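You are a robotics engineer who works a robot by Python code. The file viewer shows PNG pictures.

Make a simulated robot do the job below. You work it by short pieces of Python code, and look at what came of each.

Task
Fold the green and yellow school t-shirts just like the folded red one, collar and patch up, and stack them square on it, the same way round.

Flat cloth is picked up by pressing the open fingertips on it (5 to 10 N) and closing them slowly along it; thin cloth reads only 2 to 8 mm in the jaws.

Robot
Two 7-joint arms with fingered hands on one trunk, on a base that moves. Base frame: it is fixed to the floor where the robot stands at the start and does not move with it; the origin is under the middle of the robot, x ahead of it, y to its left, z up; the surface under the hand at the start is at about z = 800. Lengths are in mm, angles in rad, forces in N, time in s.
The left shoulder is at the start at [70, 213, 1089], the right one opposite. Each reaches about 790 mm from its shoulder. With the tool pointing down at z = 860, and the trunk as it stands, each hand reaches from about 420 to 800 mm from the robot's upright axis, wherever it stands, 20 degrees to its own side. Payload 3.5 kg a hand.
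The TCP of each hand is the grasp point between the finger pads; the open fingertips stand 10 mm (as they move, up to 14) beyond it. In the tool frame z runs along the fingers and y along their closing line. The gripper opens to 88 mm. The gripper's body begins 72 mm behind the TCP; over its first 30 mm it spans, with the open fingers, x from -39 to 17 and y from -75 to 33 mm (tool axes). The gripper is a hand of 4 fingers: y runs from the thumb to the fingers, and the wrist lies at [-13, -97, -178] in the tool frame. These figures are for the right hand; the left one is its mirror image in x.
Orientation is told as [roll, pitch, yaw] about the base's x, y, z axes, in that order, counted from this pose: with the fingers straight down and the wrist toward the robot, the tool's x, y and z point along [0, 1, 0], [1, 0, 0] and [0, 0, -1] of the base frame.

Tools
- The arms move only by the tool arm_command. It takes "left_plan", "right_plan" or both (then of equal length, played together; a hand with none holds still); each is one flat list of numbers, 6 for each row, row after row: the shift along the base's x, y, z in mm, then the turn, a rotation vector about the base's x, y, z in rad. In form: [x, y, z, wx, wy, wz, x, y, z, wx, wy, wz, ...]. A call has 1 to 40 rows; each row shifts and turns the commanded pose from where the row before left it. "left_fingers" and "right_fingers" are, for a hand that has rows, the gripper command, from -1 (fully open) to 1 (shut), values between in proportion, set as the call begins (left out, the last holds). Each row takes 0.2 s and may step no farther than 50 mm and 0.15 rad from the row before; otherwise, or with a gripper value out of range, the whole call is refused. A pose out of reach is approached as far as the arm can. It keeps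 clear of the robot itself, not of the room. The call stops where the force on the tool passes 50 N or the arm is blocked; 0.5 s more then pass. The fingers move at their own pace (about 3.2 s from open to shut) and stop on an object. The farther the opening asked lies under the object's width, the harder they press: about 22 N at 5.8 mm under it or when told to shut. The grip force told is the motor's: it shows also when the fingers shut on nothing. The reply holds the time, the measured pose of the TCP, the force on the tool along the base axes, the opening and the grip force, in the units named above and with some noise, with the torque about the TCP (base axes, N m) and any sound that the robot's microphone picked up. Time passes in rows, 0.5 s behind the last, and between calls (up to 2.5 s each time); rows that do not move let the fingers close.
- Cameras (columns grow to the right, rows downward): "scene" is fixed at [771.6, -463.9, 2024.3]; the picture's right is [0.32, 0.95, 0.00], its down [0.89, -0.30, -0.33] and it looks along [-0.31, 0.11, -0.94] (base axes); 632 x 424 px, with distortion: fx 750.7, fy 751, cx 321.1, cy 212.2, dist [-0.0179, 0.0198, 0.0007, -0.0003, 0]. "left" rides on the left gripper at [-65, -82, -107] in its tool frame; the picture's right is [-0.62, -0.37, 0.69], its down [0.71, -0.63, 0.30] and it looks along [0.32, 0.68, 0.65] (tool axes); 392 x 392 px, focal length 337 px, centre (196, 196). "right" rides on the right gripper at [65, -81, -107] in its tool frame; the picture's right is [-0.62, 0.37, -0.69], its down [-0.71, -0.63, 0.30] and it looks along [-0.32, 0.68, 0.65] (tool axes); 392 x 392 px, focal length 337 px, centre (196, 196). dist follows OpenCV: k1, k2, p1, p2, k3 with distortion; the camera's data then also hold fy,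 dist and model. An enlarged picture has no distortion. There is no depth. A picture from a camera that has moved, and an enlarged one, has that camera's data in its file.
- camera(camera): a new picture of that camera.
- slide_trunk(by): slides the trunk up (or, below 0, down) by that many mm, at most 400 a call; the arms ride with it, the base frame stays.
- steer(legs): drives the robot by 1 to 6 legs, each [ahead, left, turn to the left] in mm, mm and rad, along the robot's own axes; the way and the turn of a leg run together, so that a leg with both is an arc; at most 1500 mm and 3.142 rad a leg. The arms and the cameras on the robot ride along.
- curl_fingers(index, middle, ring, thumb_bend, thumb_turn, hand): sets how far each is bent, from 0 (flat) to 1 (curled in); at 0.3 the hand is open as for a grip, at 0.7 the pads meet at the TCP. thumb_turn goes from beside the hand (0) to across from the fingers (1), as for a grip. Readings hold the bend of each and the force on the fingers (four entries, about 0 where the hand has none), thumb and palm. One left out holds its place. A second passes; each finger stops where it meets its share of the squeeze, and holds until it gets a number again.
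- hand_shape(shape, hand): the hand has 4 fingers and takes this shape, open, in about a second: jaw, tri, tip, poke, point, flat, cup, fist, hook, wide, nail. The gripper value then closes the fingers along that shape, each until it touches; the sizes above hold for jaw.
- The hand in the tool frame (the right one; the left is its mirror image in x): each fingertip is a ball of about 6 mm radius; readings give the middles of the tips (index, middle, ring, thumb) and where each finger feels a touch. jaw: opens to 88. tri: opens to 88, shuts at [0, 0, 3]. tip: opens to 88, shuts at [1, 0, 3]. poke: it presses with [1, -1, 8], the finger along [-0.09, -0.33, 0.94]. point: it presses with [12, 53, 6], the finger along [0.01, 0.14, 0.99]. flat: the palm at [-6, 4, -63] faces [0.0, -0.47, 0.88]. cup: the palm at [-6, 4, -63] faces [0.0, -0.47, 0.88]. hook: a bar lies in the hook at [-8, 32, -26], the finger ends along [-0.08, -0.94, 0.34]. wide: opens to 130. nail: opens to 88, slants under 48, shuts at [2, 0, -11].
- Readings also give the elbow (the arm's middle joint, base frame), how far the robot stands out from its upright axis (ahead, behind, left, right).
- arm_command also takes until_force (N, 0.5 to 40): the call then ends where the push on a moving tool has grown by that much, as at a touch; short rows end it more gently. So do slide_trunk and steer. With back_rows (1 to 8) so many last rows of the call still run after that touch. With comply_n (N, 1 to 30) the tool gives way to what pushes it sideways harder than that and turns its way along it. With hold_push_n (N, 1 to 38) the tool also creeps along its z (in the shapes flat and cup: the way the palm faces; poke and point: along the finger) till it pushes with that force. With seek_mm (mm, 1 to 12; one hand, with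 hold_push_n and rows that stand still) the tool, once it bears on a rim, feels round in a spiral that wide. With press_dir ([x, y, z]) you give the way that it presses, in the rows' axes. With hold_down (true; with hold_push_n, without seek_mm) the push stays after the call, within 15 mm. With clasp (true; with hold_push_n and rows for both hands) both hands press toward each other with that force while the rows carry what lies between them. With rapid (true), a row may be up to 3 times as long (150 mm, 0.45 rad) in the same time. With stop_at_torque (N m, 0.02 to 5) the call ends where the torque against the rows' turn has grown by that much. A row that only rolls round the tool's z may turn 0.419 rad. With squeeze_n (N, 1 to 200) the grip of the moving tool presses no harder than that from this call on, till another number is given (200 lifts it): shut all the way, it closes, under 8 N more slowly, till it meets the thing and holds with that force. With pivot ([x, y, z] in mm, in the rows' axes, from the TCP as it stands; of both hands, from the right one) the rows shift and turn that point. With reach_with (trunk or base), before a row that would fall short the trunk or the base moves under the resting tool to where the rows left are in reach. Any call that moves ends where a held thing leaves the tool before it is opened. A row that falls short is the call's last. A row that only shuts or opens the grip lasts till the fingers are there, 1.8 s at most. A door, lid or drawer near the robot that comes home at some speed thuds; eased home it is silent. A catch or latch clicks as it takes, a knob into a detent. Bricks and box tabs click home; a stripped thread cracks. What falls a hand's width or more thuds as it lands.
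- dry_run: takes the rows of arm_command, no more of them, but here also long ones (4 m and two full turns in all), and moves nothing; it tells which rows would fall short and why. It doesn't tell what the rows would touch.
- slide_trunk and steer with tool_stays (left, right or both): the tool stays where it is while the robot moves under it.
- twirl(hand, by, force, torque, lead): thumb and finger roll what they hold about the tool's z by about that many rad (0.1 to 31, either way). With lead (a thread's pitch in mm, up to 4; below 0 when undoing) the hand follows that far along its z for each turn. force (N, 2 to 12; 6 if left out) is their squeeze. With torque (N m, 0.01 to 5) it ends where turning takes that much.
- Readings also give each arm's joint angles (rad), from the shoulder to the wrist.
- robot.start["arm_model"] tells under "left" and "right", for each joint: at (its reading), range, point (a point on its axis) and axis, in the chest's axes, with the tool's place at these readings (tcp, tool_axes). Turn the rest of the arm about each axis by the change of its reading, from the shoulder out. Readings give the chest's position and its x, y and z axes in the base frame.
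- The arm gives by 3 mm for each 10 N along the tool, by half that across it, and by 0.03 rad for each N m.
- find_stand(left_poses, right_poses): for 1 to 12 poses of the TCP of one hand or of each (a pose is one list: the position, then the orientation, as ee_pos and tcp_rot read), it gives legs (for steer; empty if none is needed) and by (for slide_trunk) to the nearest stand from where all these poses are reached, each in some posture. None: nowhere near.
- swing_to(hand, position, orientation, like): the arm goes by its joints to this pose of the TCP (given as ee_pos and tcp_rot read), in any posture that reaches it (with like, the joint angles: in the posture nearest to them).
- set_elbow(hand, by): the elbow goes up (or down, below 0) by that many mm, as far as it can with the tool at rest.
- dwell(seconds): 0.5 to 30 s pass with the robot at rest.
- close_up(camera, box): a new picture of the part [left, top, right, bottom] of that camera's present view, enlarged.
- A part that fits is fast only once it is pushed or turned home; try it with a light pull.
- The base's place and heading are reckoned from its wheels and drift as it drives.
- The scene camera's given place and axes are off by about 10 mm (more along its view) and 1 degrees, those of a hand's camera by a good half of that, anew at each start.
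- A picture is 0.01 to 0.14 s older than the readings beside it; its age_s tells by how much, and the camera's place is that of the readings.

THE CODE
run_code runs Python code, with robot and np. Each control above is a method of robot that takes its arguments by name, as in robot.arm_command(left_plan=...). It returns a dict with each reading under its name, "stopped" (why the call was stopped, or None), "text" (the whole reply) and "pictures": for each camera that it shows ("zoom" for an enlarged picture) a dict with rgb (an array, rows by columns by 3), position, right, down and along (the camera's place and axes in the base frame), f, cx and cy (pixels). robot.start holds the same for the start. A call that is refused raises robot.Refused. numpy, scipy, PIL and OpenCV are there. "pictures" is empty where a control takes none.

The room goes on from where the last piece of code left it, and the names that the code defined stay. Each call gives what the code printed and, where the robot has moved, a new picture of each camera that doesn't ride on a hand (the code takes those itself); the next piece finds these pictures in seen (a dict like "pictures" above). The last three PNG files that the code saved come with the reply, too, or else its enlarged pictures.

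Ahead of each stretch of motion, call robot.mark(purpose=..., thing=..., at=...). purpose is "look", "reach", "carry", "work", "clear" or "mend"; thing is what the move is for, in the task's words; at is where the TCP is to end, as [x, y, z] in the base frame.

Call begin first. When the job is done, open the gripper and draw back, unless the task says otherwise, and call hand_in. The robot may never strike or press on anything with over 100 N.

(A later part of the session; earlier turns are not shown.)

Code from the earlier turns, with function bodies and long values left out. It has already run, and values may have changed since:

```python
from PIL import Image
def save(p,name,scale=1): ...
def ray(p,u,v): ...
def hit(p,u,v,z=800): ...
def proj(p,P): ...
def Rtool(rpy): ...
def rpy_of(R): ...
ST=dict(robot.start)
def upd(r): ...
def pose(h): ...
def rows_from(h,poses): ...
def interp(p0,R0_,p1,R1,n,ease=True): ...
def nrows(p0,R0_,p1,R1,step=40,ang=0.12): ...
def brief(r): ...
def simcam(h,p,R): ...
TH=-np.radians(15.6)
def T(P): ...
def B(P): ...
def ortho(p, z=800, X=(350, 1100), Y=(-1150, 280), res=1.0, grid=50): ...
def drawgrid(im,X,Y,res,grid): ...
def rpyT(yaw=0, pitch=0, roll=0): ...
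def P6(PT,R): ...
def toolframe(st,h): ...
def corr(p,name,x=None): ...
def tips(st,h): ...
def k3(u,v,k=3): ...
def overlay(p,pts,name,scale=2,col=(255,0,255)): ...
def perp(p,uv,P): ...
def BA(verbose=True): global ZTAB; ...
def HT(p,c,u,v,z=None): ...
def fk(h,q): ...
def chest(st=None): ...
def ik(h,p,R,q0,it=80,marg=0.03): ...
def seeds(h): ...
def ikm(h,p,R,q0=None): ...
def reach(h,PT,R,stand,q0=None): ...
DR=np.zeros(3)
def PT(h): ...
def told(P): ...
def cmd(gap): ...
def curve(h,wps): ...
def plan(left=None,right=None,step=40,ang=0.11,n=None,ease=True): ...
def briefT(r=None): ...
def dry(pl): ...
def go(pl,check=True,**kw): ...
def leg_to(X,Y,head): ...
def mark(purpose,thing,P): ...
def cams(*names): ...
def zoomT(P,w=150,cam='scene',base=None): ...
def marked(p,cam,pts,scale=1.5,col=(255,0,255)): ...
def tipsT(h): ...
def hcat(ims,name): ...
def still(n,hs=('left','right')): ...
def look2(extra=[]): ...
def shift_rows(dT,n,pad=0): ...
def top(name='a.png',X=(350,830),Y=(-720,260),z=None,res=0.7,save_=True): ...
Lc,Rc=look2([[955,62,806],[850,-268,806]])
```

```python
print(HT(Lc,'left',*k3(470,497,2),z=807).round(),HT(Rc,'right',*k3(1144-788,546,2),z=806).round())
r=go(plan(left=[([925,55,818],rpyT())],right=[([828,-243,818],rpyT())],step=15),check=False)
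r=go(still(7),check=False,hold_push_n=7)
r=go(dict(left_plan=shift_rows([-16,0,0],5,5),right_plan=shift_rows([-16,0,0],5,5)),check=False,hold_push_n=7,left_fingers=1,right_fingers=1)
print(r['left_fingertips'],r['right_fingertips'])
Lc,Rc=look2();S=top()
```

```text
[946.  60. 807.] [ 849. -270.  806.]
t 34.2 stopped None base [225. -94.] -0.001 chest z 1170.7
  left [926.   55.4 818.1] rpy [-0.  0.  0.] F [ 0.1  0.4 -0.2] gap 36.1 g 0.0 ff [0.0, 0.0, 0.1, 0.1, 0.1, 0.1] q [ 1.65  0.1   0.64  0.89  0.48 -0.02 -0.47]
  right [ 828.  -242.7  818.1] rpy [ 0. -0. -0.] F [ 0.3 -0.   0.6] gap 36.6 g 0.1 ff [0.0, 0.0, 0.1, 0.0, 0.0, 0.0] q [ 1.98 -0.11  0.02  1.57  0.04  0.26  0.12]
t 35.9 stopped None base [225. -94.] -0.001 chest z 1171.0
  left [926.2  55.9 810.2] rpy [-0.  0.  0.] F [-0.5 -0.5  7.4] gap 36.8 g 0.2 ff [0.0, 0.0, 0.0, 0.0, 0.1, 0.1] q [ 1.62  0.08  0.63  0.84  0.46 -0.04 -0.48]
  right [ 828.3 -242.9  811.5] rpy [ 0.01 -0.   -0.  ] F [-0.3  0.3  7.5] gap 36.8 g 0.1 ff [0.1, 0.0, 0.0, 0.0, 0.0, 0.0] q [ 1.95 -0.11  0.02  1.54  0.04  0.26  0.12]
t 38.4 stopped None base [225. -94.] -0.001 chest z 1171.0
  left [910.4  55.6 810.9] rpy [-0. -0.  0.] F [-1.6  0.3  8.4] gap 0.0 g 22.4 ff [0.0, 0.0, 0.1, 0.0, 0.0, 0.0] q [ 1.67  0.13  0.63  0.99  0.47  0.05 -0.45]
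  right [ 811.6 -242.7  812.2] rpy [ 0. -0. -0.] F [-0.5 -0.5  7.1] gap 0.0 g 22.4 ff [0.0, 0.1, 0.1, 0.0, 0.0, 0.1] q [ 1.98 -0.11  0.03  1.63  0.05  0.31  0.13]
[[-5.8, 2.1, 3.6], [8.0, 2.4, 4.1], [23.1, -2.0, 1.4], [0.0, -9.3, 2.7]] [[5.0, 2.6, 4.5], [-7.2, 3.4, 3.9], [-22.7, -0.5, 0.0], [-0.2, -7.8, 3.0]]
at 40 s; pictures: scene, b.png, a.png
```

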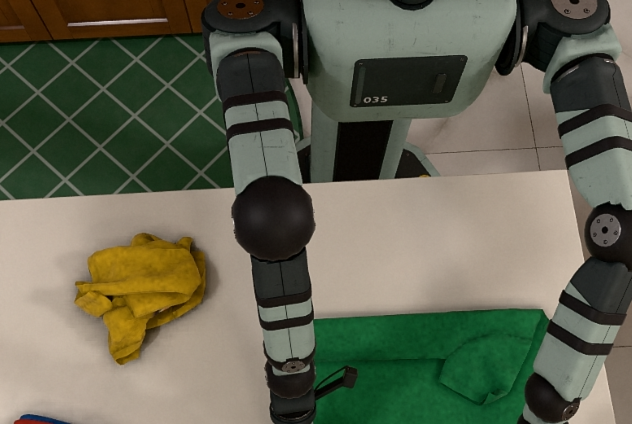

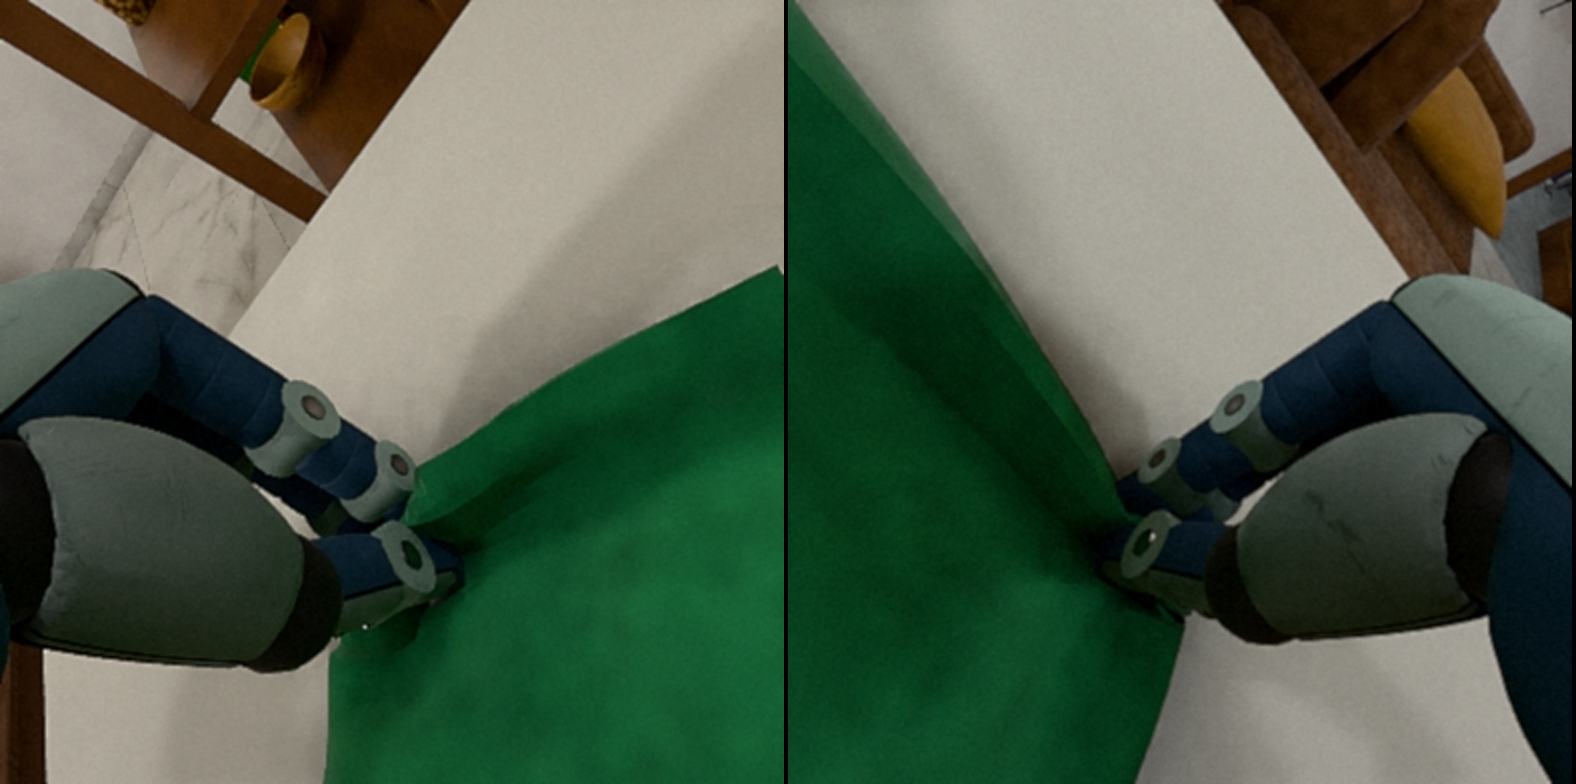

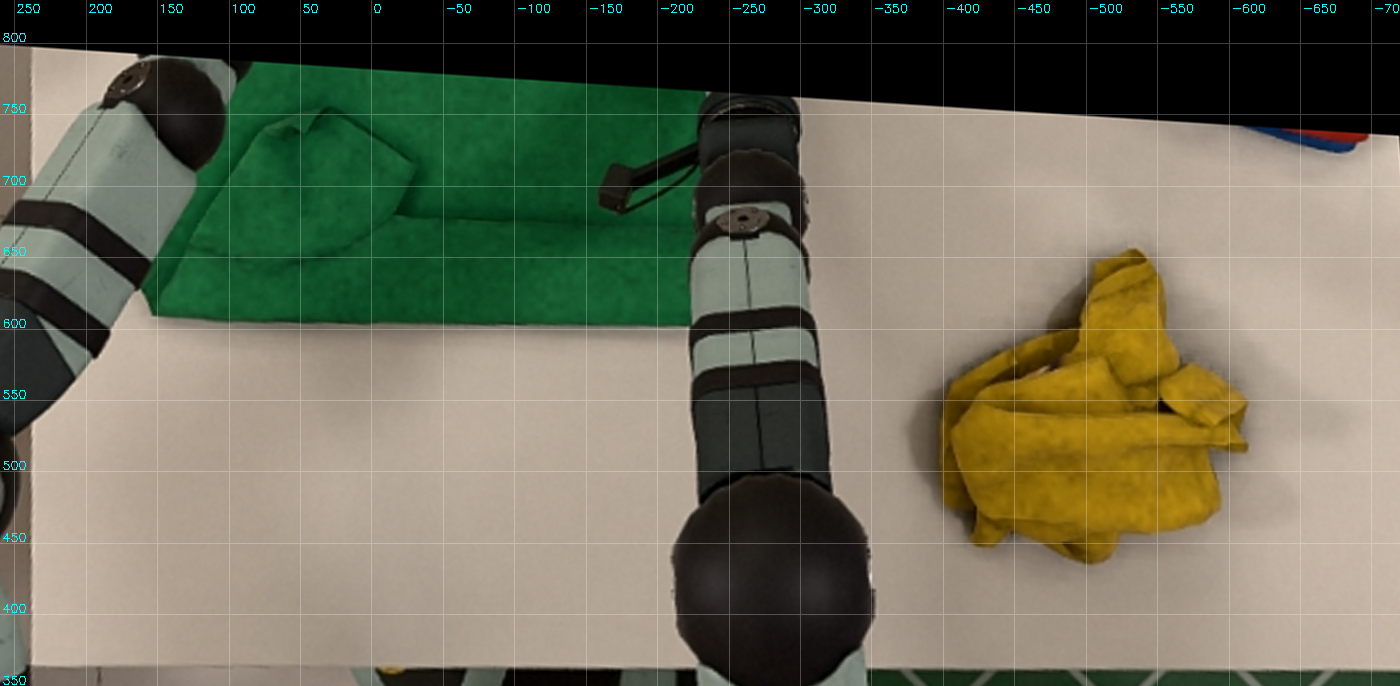

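```python
mark('work','green t-shirt, fold the far side in',[660,56,848])
Lw=[([895,56,858],rpyT()),([850,56,903],rpyT()),([800,56,924],rpyT(pitch=-0.05)),([750,56,922],rpyT(pitch=-0.18)),([698,56,896],rpyT(pitch=-0.38)),([662,56,852],rpyT(pitch=-0.55))]
Rw=[([807,-244,830],rpyT()),([796,-244,845],rpyT()),([781,-244,855],rpyT(pitch=-0.05)),([762,-244,857],rpyT(pitch=-0.18)),([746,-244,849],rpyT(pitch=-0.38)),([737,-244,836],rpyT(pitch=-0.55))]
r=go(plan(left=Lw,right=Rw,step=25))
Lc,Rc=look2();S=top()
```

```text
t 44.9 stopped None base [225. -94.] -0.001 chest z 1170.0
  left [661.7  56.1 846.7] rpy [-0.   -0.54 -0.01] F [-0.2 -0.1  0.2] gap 0.0 g 21.8 ff [0.1, 0.0, 0.0, 0.1, 0.0, 0.1] q [ 1.33  0.64  1.09  2.29  1.09  1.76 -0.12]
  right [ 737.3 -244.1  832.2] rpy [-0.01 -0.54  0.01] F [ 0.2 -0.3  0.2] gap 0.0 g 21.8 ff [0.0, 0.0, 0.0, 0.1, 0.1, 0.1] q [1.75 0.12 0.44 2.03 0.96 1.42 0.53]
at 47 s; pictures: scene, b.png, a.png
```

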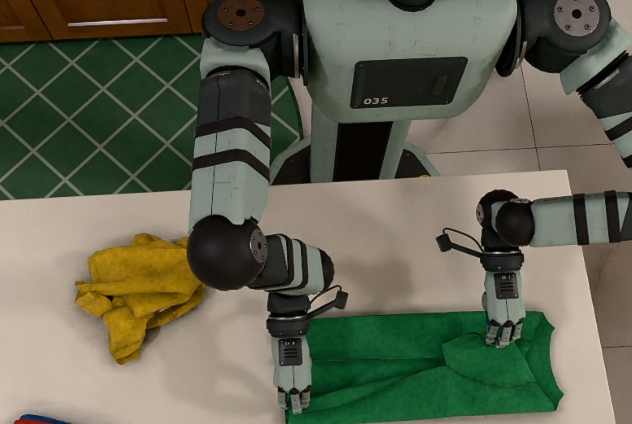

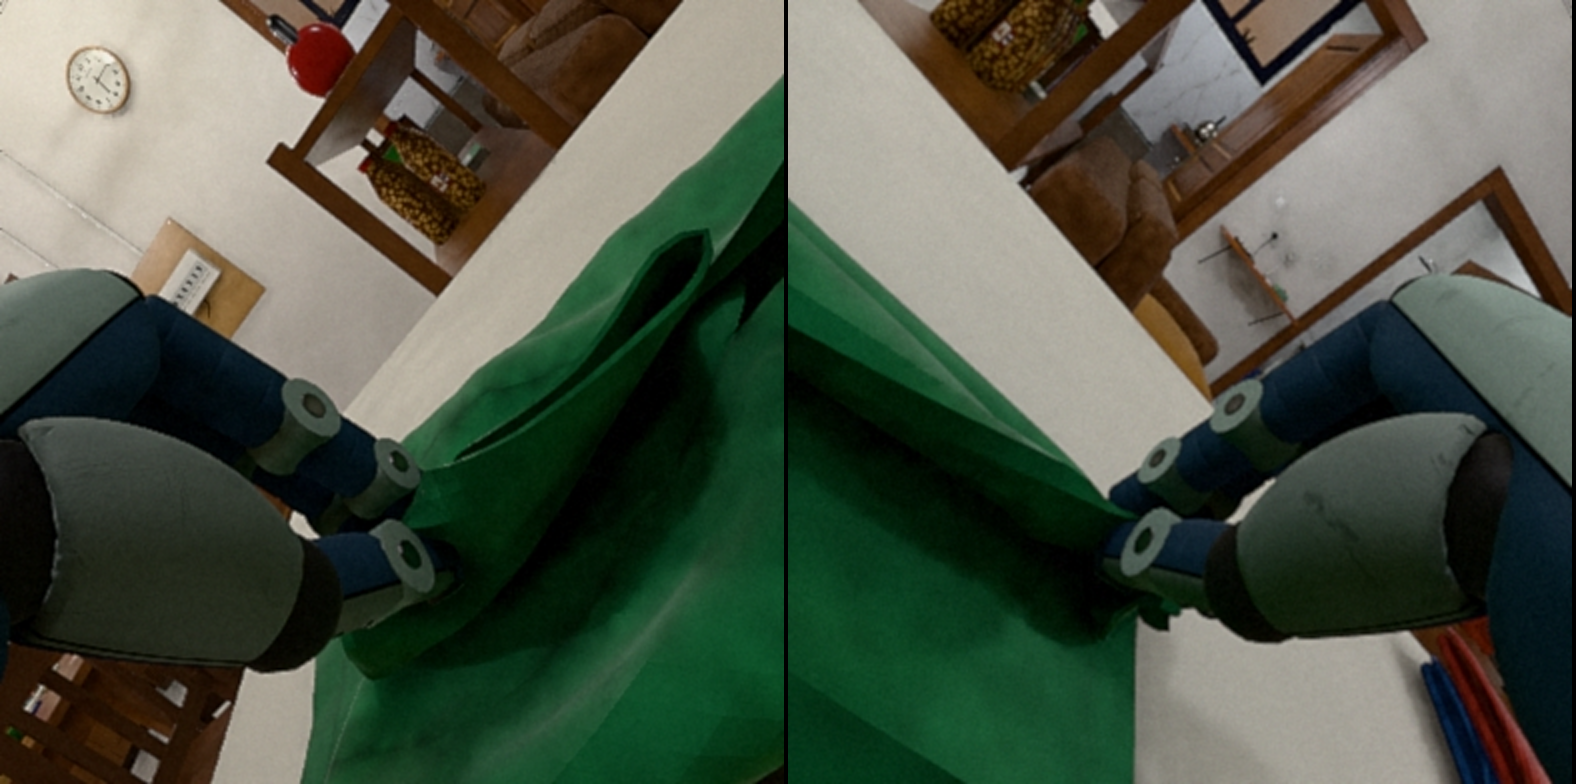

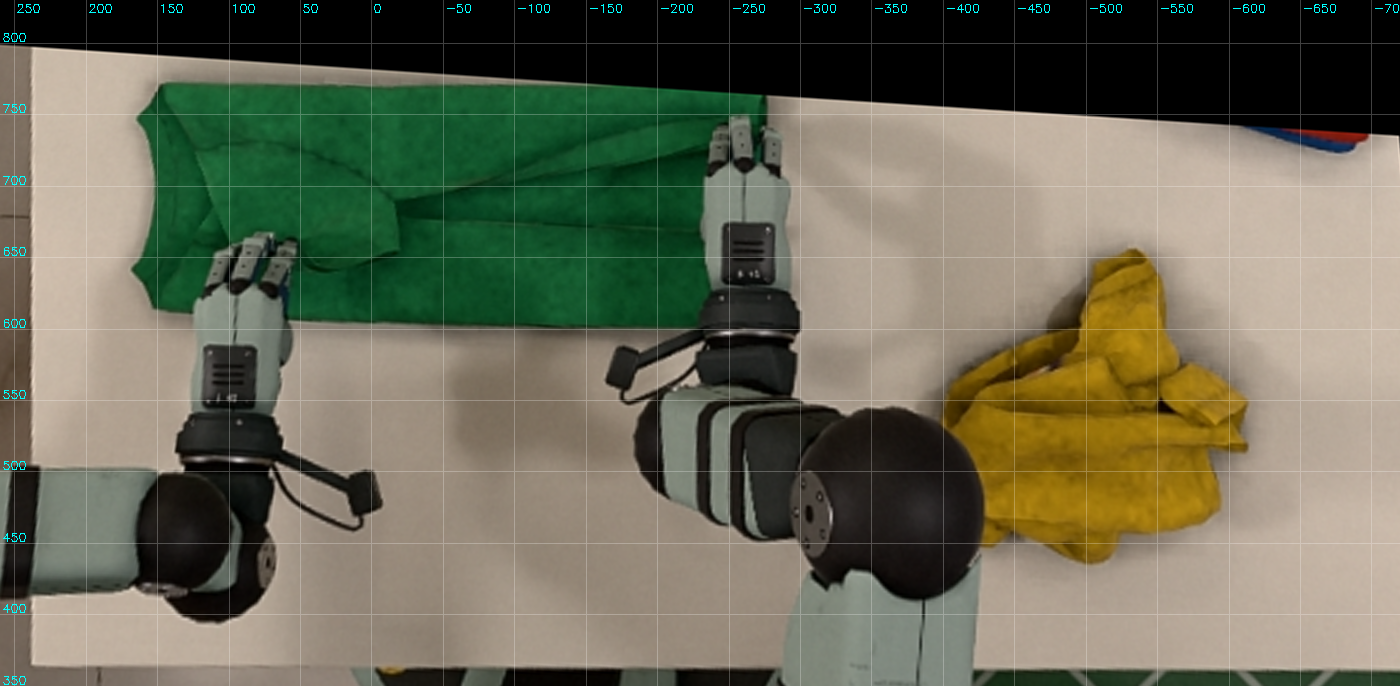

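```python
r=go(plan(left=[([682,58,840],None)],right=[([739,-244,830],None)],n=5))
Lc,Rc=look2();S=top()
```

```text
t 51.8 stopped None base [225. -94.] -0.001 chest z 1170.8
  left [682.5  58.7 840.2] rpy [-0.   -0.55 -0.01] F [-0.5  0.2  0.1] gap 0.0 g 21.7 ff [0.1, 0.1, 0.0, 0.1, 0.0, 0.1] q [1.43 0.56 0.98 2.21 1.13 1.69 0.03]
  right [ 739.2 -244.4  830.1] rpy [-0.   -0.54  0.01] F [ 0.1 -0.3  0.3] gap 0.0 g 21.9 ff [0.1, 0.1, 0.1, 0.0, 0.1, 0.0] q [1.75 0.1  0.42 2.02 0.95 1.41 0.54]
at 52 s; pictures: scene, b.png, a.png
```

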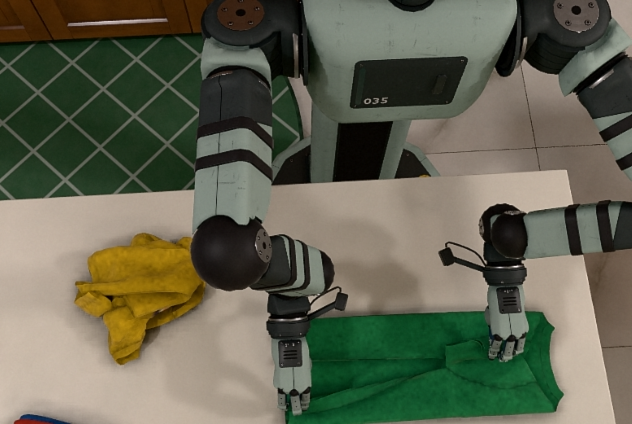

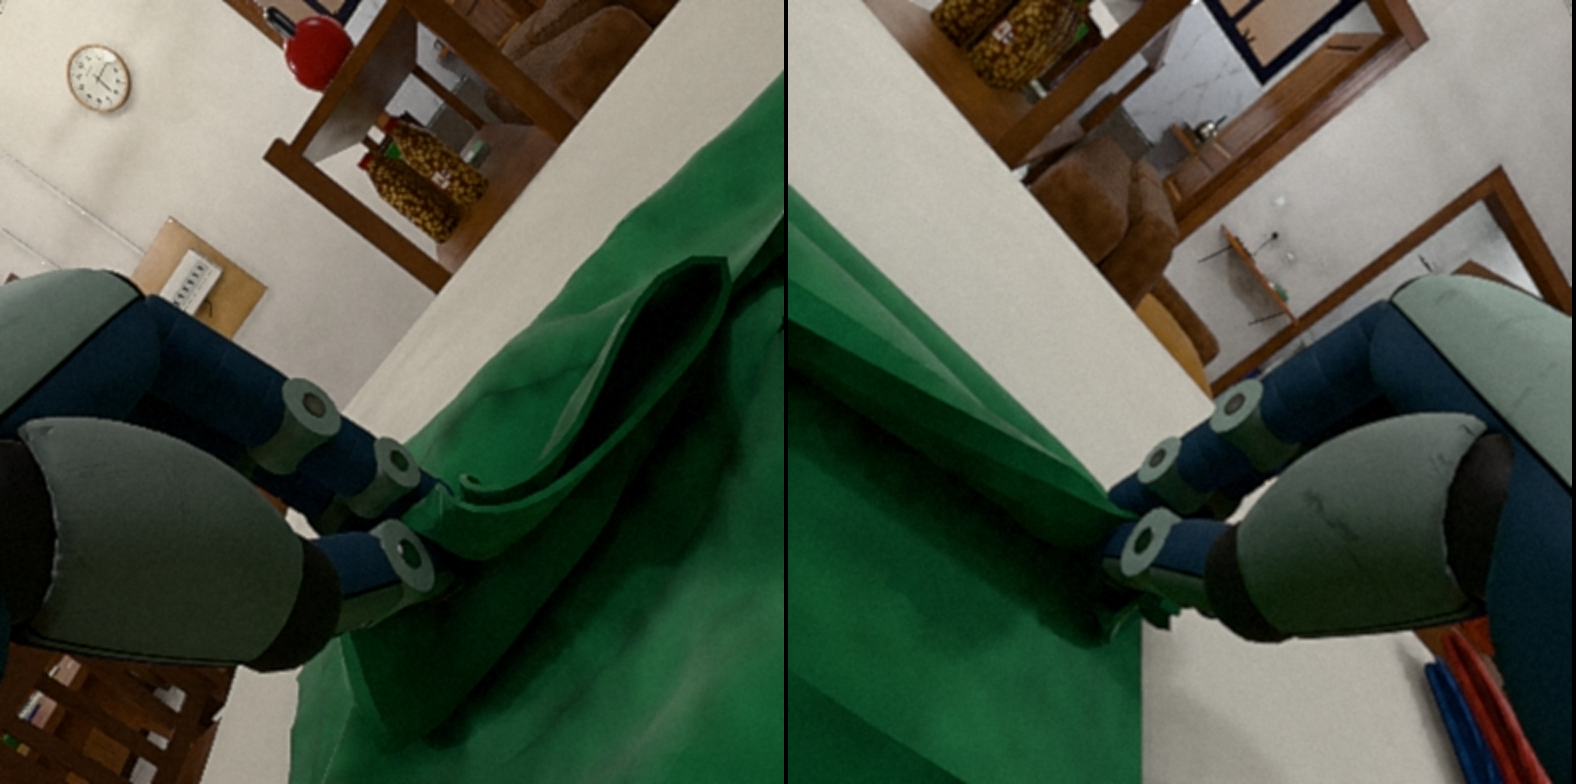

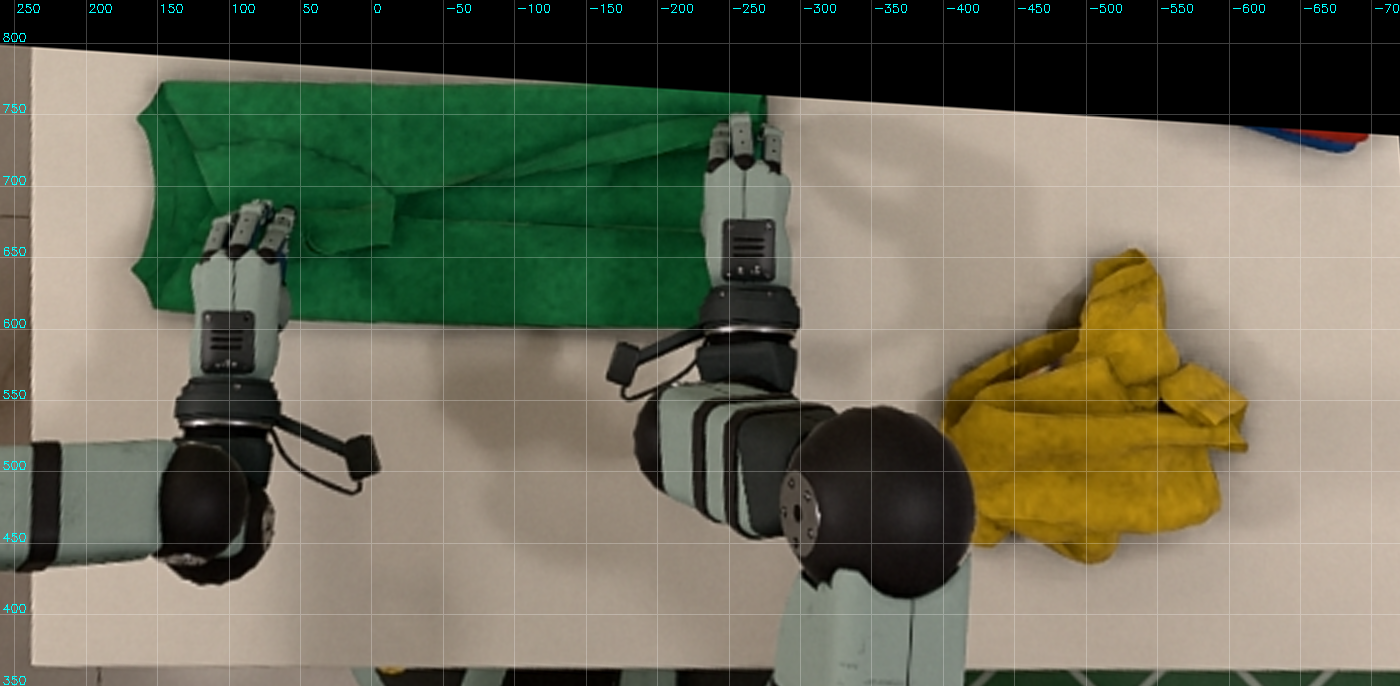

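```python
Zs=robot.close_up(camera='right',box=[292,292,392,392])['pictures']['zoom']
pts=[[783,-521,z] for z in (802,822,842)]+[[967,-570,z] for z in (802,822,842)]+[[875,-545,z] for z in (802,822,842)]
Image.fromarray(marked(Zs,'right',pts,2.5)).save('a.png')
```

```text
at 52 s; pictures: a.png
```

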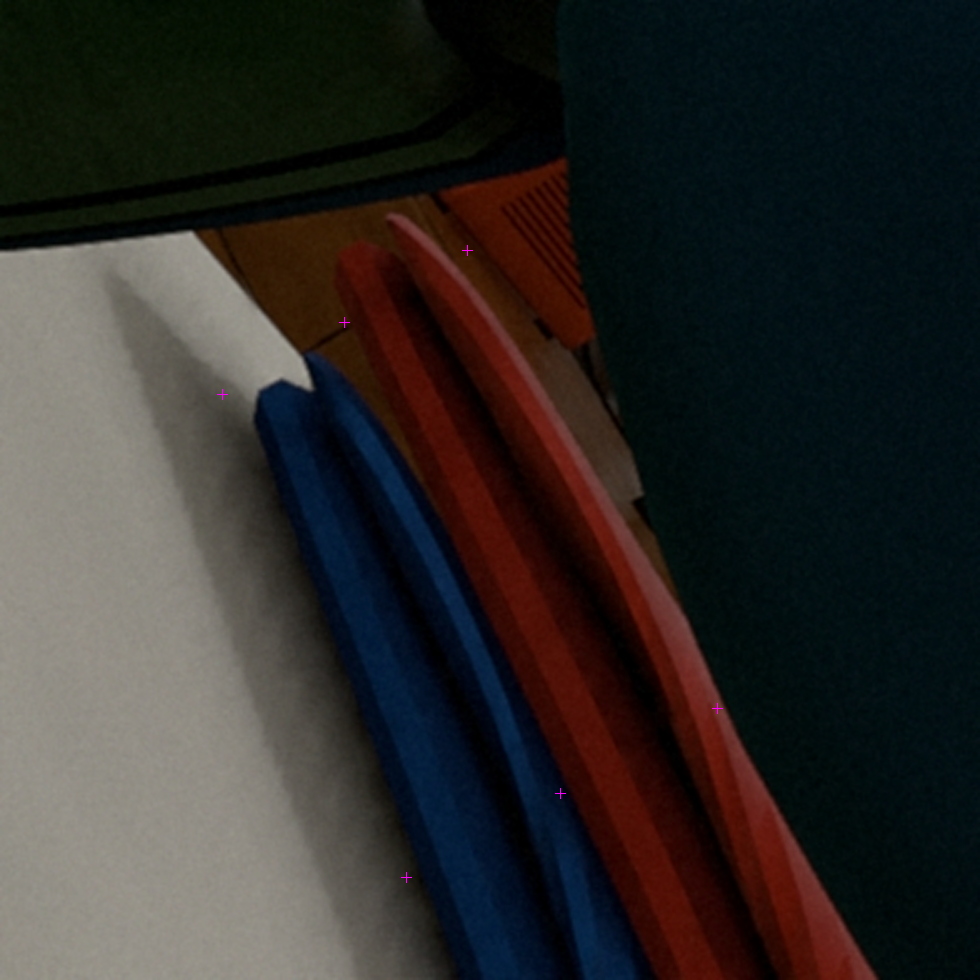

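```python
r=go(plan(left=[([660,57,842],None)],right=[([736,-244,832],None)],n=3))
mark('clear','green t-shirt, far flap',[632,57,848])
r=go(plan(left=[([645,57,843],None),([630,57,848],None)],right=[([722,-244,834],None),([706,-244,840],None)],n=7,ease=False),left_fingers=cmd(36),right_fingers=cmd(36))
Lc,Rc=look2();S=top()
```

```text
t 53.5 stopped None base [225. -94.] -0.001 chest z 1170.8
  left [658.6  56.8 842. ] rpy [-0.   -0.54 -0.01] F [-0.4 -0.1 -0.4] gap 0.0 g 21.8 ff [0.1, 0.0, 0.1, 0.0, 0.0, 0.0] q [ 1.35  0.62  1.03  2.29  1.04  1.77 -0.12]
  right [ 736.7 -244.2  831.5] rpy [-0.01 -0.54  0.01] F [-0.  -0.3  0.2] gap 0.0 g 22.3 ff [0.0, 0.0, 0.0, 0.1, 0.0, 0.1] q [1.75 0.12 0.44 2.03 0.97 1.42 0.53]
t 55.9 stopped None base [225. -94.] -0.001 chest z 1170.2
  left [629.8  56.  847.9] rpy [-0.   -0.54 -0.  ] F [-0.4  0.2 -0.1] gap 35.9 g 0.2 ff [0.1, 0.1, 0.1, 0.1, 0.0, 0.0] q [ 1.27  0.67  1.08  2.38  0.96  1.86 -0.24]
  right [ 705.7 -243.8  840.8] rpy [-0.01 -0.54  0.01] F [ 0.1 -0.3  0.1] gap 34.7 g 0.1 ff [0.0, 0.0, 0.0, 0.0, 0.0, 0.1] q [1.63 0.4  0.71 2.15 1.09 1.57 0.29]
at 56 s; pictures: scene, b.png, a.png
```

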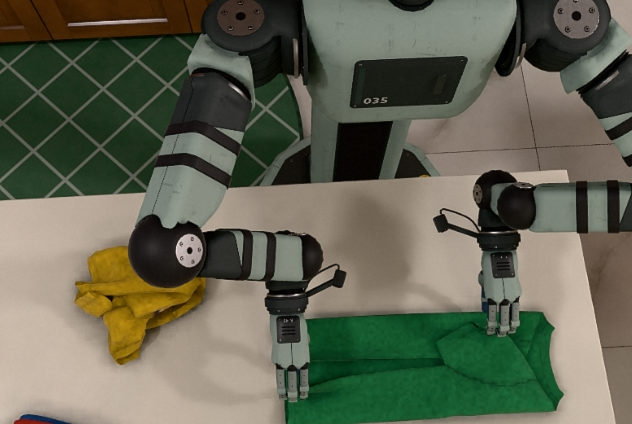

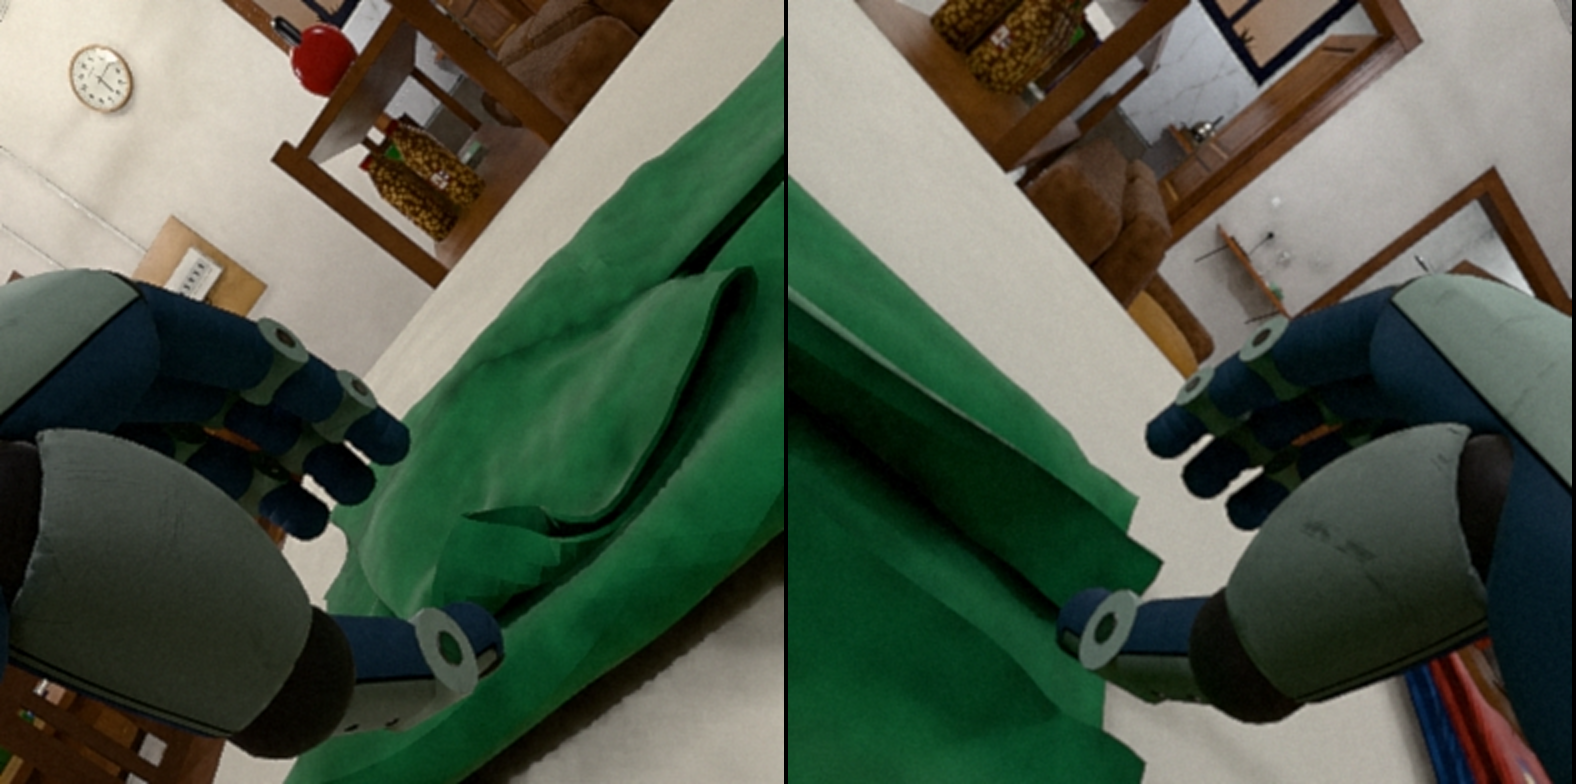

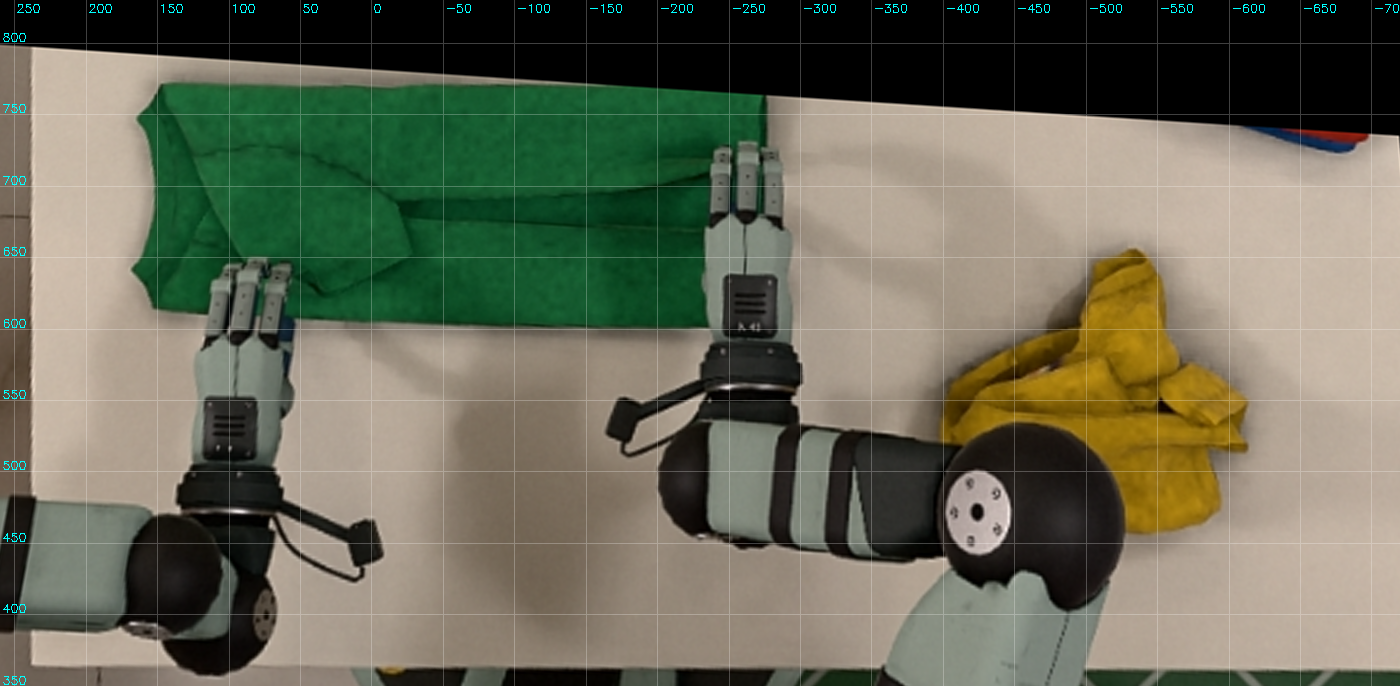

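```python
mark('work','green t-shirt, smooth the far flap',[590,57,836])
r=go(plan(left=[([634,57,840],rpyT(pitch=-0.25)),([615,57,833],rpyT(pitch=-0.1)),([585,57,836],rpyT()),([600,45,885],rpyT())],
          right=[([708,-244,832],rpyT(pitch=-0.25)),([685,-244,824],rpyT(pitch=-0.1)),([655,-244,826],rpyT()),([640,-244,875],rpyT())],step=18))
Lc,Rc=look2();S=top()
```

```text
t 59.4 stopped None base [225. -94.] -0.001 chest z 1170.9
  left [599.9  44.7 885.6] rpy [ 0.01  0.   -0.  ] F [-0.3  0.4 -0.1] gap 35.9 g 0.0 ff [0.0, 0.1, 0.0, 0.0, 0.0, 0.0] q [ 0.25  0.64  2.31  2.52 -0.31  1.81 -2.47]
  right [ 639.6 -243.4  874.4] rpy [-0.  0. -0.] F [-0.1 -0.3  0.5] gap 34.7 g 0.1 ff [0.0, 0.0, 0.0, 0.0, 0.1, 0.1] q [ 2.29 -0.01  0.26  2.4   0.34  0.74  0.27]
at 59 s; pictures: scene, b.png, a.png
```

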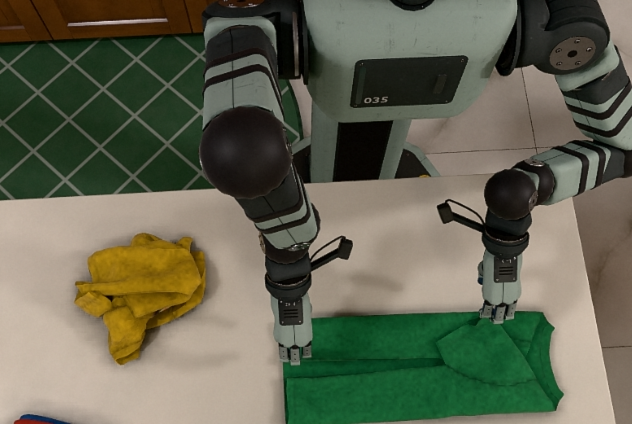

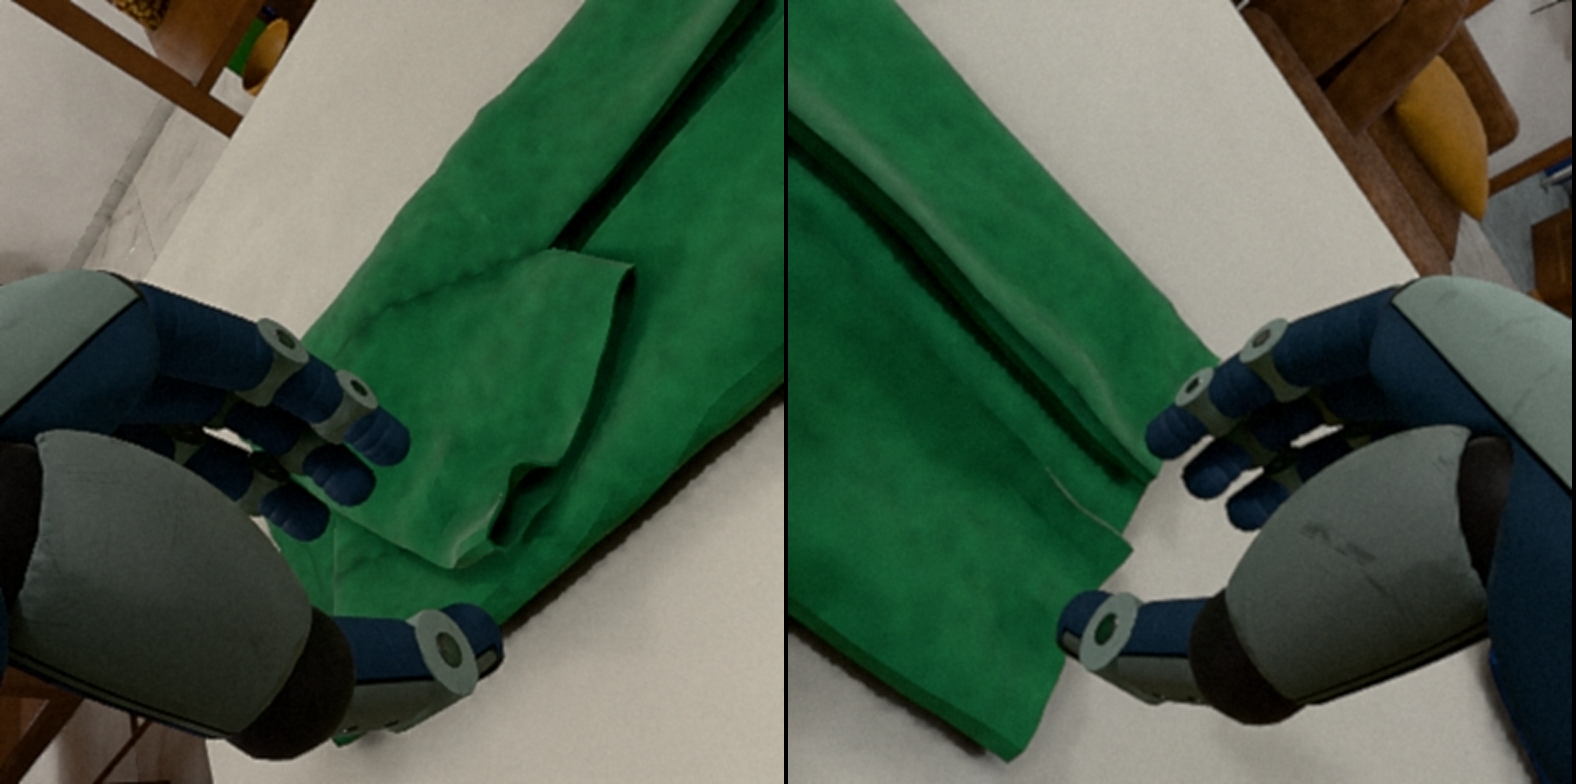

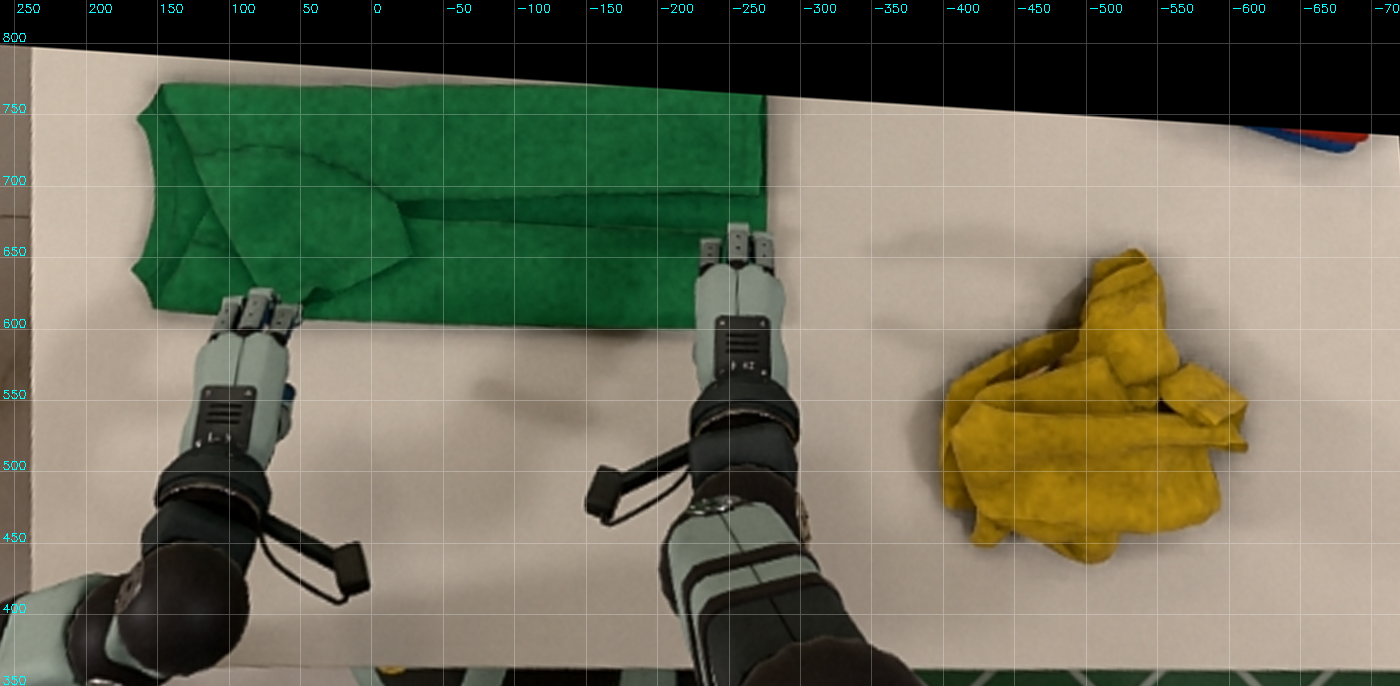

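```python
print(T(ST['left_elbow']),T(ST['right_elbow']))
H=np.pi/2
def virt(pl,dT):
    return pl
for stand in [(300,-120,0,1170),(280,-140,0,1170),(260,-120,0,1170)]:
    print(stand)
    for h,X,yaw,sg in(('left',750,-H,-1),('right',622,H,1)):
        q=None
        for Y,z,t in[(-248,815,0),(-150,960,0),(-50,1000,0.1),(60,950,0.3),(120,845,0.45)]:
            q,e,pts=reach(h,[X,Y,z],rpyT(yaw,sg*t),stand,q);print('  ',h,Y,z,round(e,1),q.round(2))
```

```text
[374.06610651 277.82827062 933.        ] [ 533.47547329 -296.45864703 1344.        ]
(300, -120, 0, 1170)
   left -248 815 0.0 [ 1.63 -0.04  0.91  1.33  0.27 -0.26 -1.56]
   left -150 960 0.0 [ 2.02  0.32  0.97  1.73  0.37 -0.4  -1.51]
   left -50 1000 0.0 [ 2.15  0.67  0.88  1.86  0.36 -0.56 -1.66]
   left 60 950 0.1 [ 2.05  0.98  0.72  1.77  0.24 -0.78 -2.  ]
   left 120 845 0.1 [ 1.63  0.99  0.74  1.42 -0.06 -1.01 -2.14]
   right -248 815 0.0 [ 1.81 -0.37 -0.65  2.12 -1.39  0.16 -1.67]
   right -150 960 0.3 [ 2.58 -0.37 -0.1   2.33 -1.01 -0.06 -1.27]
   right -50 1000 0.0 [ 2.78 -0.37  0.39  2.11 -0.66 -0.18 -0.8 ]
   right 60 950 0.3 [ 2.27 -0.37  1.02  1.64  0.36 -0.4  -0.89]
   right 120 845 61.1 [ 1.3  -0.37  1.61  1.16  1.36  0.19 -1.69]
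(280, -140, 0, 1170)
   left -248 815 0.0 [ 1.63 -0.01  0.89  1.29  0.26 -0.32 -1.6 ]
   left -150 960 0.0 [ 2.02  0.35  0.93  1.67  0.36 -0.47 -1.56]
   left -50 1000 0.0 [ 2.15  0.67  0.85  1.77  0.35 -0.64 -1.71]
   left 60 950 0.1 [ 2.03  0.95  0.7   1.65  0.22 -0.87 -2.01]
   left 120 845 0.1 [ 1.57  0.96  0.79  1.27 -0.08 -1.12 -2.11]
   right -248 815 0.0 [ 1.87 -0.37 -0.54  2.05 -1.28  0.14 -1.56]
   right -150 960 0.1 [ 2.56 -0.36 -0.03  2.22 -0.95 -0.08 -1.17]
   right -50 1000 0.0 [ 2.71 -0.37  0.42  1.99 -0.61 -0.23 -0.76]
   right 60 950 0.1 [ 2.09 -0.37  1.15  1.46  0.64 -0.42 -1.09]
   right 120 845 75.6 [ 1.41 -0.37  1.46  1.13  1.18  0.05 -1.66]
(260, -120, 0, 1170)
   left -248 815 0.1 [ 1.6  -0.1   0.87  1.11  0.24 -0.42 -1.57]
   left -150 960 0.0 [ 2.    0.26  0.92  1.54  0.33 -0.52 -1.54]
   left -50 1000 0.0 [ 2.11  0.58  0.85  1.67  0.3  -0.66 -1.67]
   left 60 950 0.1 [ 1.99  0.86  0.72  1.58  0.15 -0.87 -1.94]
   left 120 845 0.1 [ 1.54  0.88  0.82  1.2  -0.13 -1.11 -2.04]
   right -248 815 0.1 [ 1.81 -0.37 -0.67  1.96 -1.39  0.12 -1.51]
   right -150 960 0.1 [ 2.51 -0.36 -0.14  2.16 -1.03 -0.13 -1.19]
   right -50 1000 0.0 [ 2.68 -0.37  0.31  1.97 -0.68 -0.26 -0.8 ]
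   right 60 950 0.0 [ 2.22 -0.37  0.96  1.5   0.36 -0.48 -0.97]
   right 120 845 54.4 [ 1.35 -0.37  1.58  1.06  1.28  0.13 -1.78]
at 59 s; pictures: none, as the robot has not moved
```

```python
def stand_of(r):
    if r.get('legs') is None: return None
    b=ST['robot x, y, heading'];p=np.array(b[:2],float);th=b[2]
    for a,l,t in r['legs']:
        k=np.sinc(t/2/np.pi);an=th+t/2
        p=p+k*np.array([np.cos(an)*a-np.sin(an)*l,np.sin(an)*a+np.cos(an)*l]);th+=t
    return (T([p[0],p[1],0])+DR)[:2].round(),round(th-TH,2),r['by']
def probe(X,Y):
    Lp=[P6([X+690,Y+213,815],rpyT()),P6([X+330,Y+213+540,900],rpyT(1.1))]
    Rp=[P6([X+690,Y-213,815],rpyT()),P6([X+330,Y-213-540,900],rpyT(-1.1))]
    return stand_of(robot.find_stand(left_poses=Lp,right_poses=Rp))
for X in (225,300,375):
    for Y in (56,-19,-94,-394,-469,-544,-619,-694):
        print(X,Y,probe(X,Y))
```

```text
225 56 (array([300., -19.]), np.float64(-0.0), -100.0)
225 -19 (array([300., -19.]), np.float64(-0.0), -100.0)
225 -94 (array([375., -94.]), np.float64(-0.0), 0.0)
225 -394 (array([ 375., -394.]), np.float64(-0.0), 0.0)
225 -469 (array([ 375., -469.]), np.float64(-0.0), 0.0)
225 -544 (array([ 300., -544.]), np.float64(-0.0), -100.0)
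225 -619 (array([ 300., -544.]), np.float64(-0.0), -100.0)
225 -694 (array([ 225., -694.]), np.float64(-0.0), -100.0)
300 56 None
300 -19 (array([375., -94.]), np.float64(-0.0), -100.0)
300 -94 (array([375., -94.]), np.float64(-0.0), -100.0)
300 -394 (array([ 375., -394.]), np.float64(-0.0), -100.0)
300 -469 (array([ 375., -469.]), np.float64(-0.0), -100.0)
300 -544 (array([ 375., -469.]), np.float64(-0.0), -100.0)
300 -619 None
300 -694 None
375 56 None
375 -19 None
375 -94 (array([375., -94.]), np.float64(-0.0), -100.0)
375 -394 (array([ 375., -394.]), np.float64(-0.0), -100.0)
375 -469 (array([ 375., -469.]), np.float64(-0.0), -100.0)
375 -544 None
375 -619 None
375 -694 None
at 59 s; pictures: scene
```

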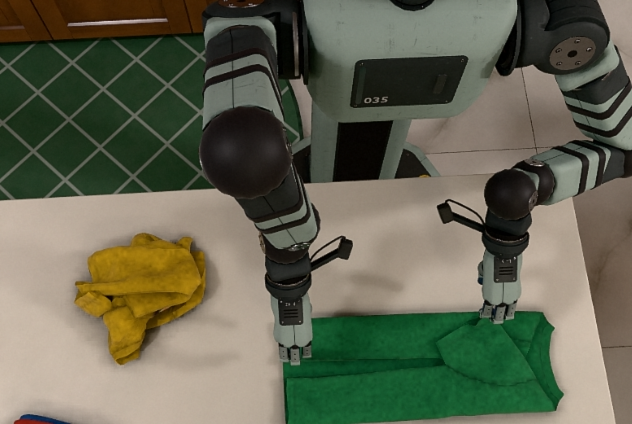

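```python
for stand in [(270,-30,0,1170),(280,-30,0,1170),(280,-30,0.15,1170)]:
    for h,X,yaw,sg in(('left',750,-H,-1),('right',630,H,1)):
        for Y,z,t in[(120,845,0.3),(120,845,0.45)]:
            q,e,pts=reach(h,[X,Y,z],rpyT(yaw,sg*t),stand);print(stand,h,Y,z,t,round(e,1),q.round(2))
mark('reach','green t-shirt, hem corners',[622,-247,812])
r=upd(robot.steer(legs=[leg_to(275,-150,0)]));briefT(r)
pl=plan(left=[([700,-90,910],rpyT(-H/2)),([748,-247,850],rpyT(-H))],right=[([640,-290,890],rpyT(H/2)),([618,-247,850],rpyT(H))])
print(dry(pl))
```

```text
(270, -30, 0, 1170) left 120 845 0.3 0.0 [ 1.64  0.8   0.87  1.5   0.14 -0.73 -2.09]
(270, -30, 0, 1170) left 120 845 0.45 0.2 [ 1.53  0.83  0.92  1.43 -0.01 -0.84 -2.06]
(270, -30, 0, 1170) right 120 845 0.3 0.0 [ 1.97 -0.37  0.82  1.54  0.34 -0.25 -1.09]
(270, -30, 0, 1170) right 120 845 0.45 0.1 [ 1.75 -0.37  1.11  1.33  0.89 -0.25 -1.35]
(280, -30, 0, 1170) left 120 845 0.3 0.0 [ 1.64  0.83  0.87  1.55  0.15 -0.7  -2.1 ]
(280, -30, 0, 1170) left 120 845 0.45 0.3 [ 1.54  0.86  0.91  1.48  0.   -0.82 -2.08]
(280, -30, 0, 1170) right 120 845 0.3 0.0 [ 1.97 -0.37  0.84  1.57  0.35 -0.22 -1.07]
(280, -30, 0, 1170) right 120 845 0.45 0.1 [ 1.76 -0.37  1.11  1.38  0.88 -0.23 -1.32]
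(280, -30, 0.15, 1170) left 120 845 0.3 0.0 [ 1.61  0.58  0.89  1.39  0.11 -0.77 -2.04]
(280, -30, 0.15, 1170) left 120 845 0.45 0.1 [ 1.51  0.61  0.94  1.31 -0.03 -0.89 -2.02]
(280, -30, 0.15, 1170) right 120 845 0.3 0.1 [ 2.13 -0.37  0.6   1.73  0.07 -0.15 -0.86]
(280, -30, 0.15, 1170) right 120 845 0.45 0.1 [ 2.05 -0.37  0.74  1.61  0.37 -0.3  -0.92]
t 61.0 stopped None base [ 269. -149.] 0.004 chest z 1171.0
  left [651.  -12.5 885.4] rpy [ 0.01  0.   -0.  ] F [-0.1 -0.7  0.4] gap 35.9 g 0.2 ff [0.0, 0.1, 0.0, 0.0, 0.0, 0.0] q [ 0.25  0.64  2.31  2.53 -0.31  1.81 -2.46]
  right [ 690.8 -300.9  873.8] rpy [ 0.   -0.   -0.01] F [ 0.1 -0.2  0.3] gap 34.7 g 0.1 ff [0.0, 0.0, 0.1, 0.0, 0.0, 0.1] q [ 2.29 -0.01  0.26  2.41  0.34  0.75  0.27]
left hand would fall short: row 3, 4, 5, 6, 7, 8, 9, 10, 11, 12, 13, 14, 15, 16, 17 (row 3: joint 3, 7 at its end (1 is at the shoulder); short by 5.0 mm and 0.052 rad; another posture of the arm reaches the last pose; with reach_with the robot looks for a place from which the rows are in reach)
left fingertips at the last pose, as now bent (base frame): [[643.0, -459.0, 846.0], [656.0, -463.0, 847.0], [670.0, -467.0, 850.0], [660.0, -414.0, 848.0]]
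right fingertips at the last pose, as now bent (base frame): [[529.0, -378.0, 847.0], [543.0, -382.0, 848.0], [556.0, -386.0, 851.0], [521.0, -427.0, 848.0]]
False
at 61 s; pictures: scene
```

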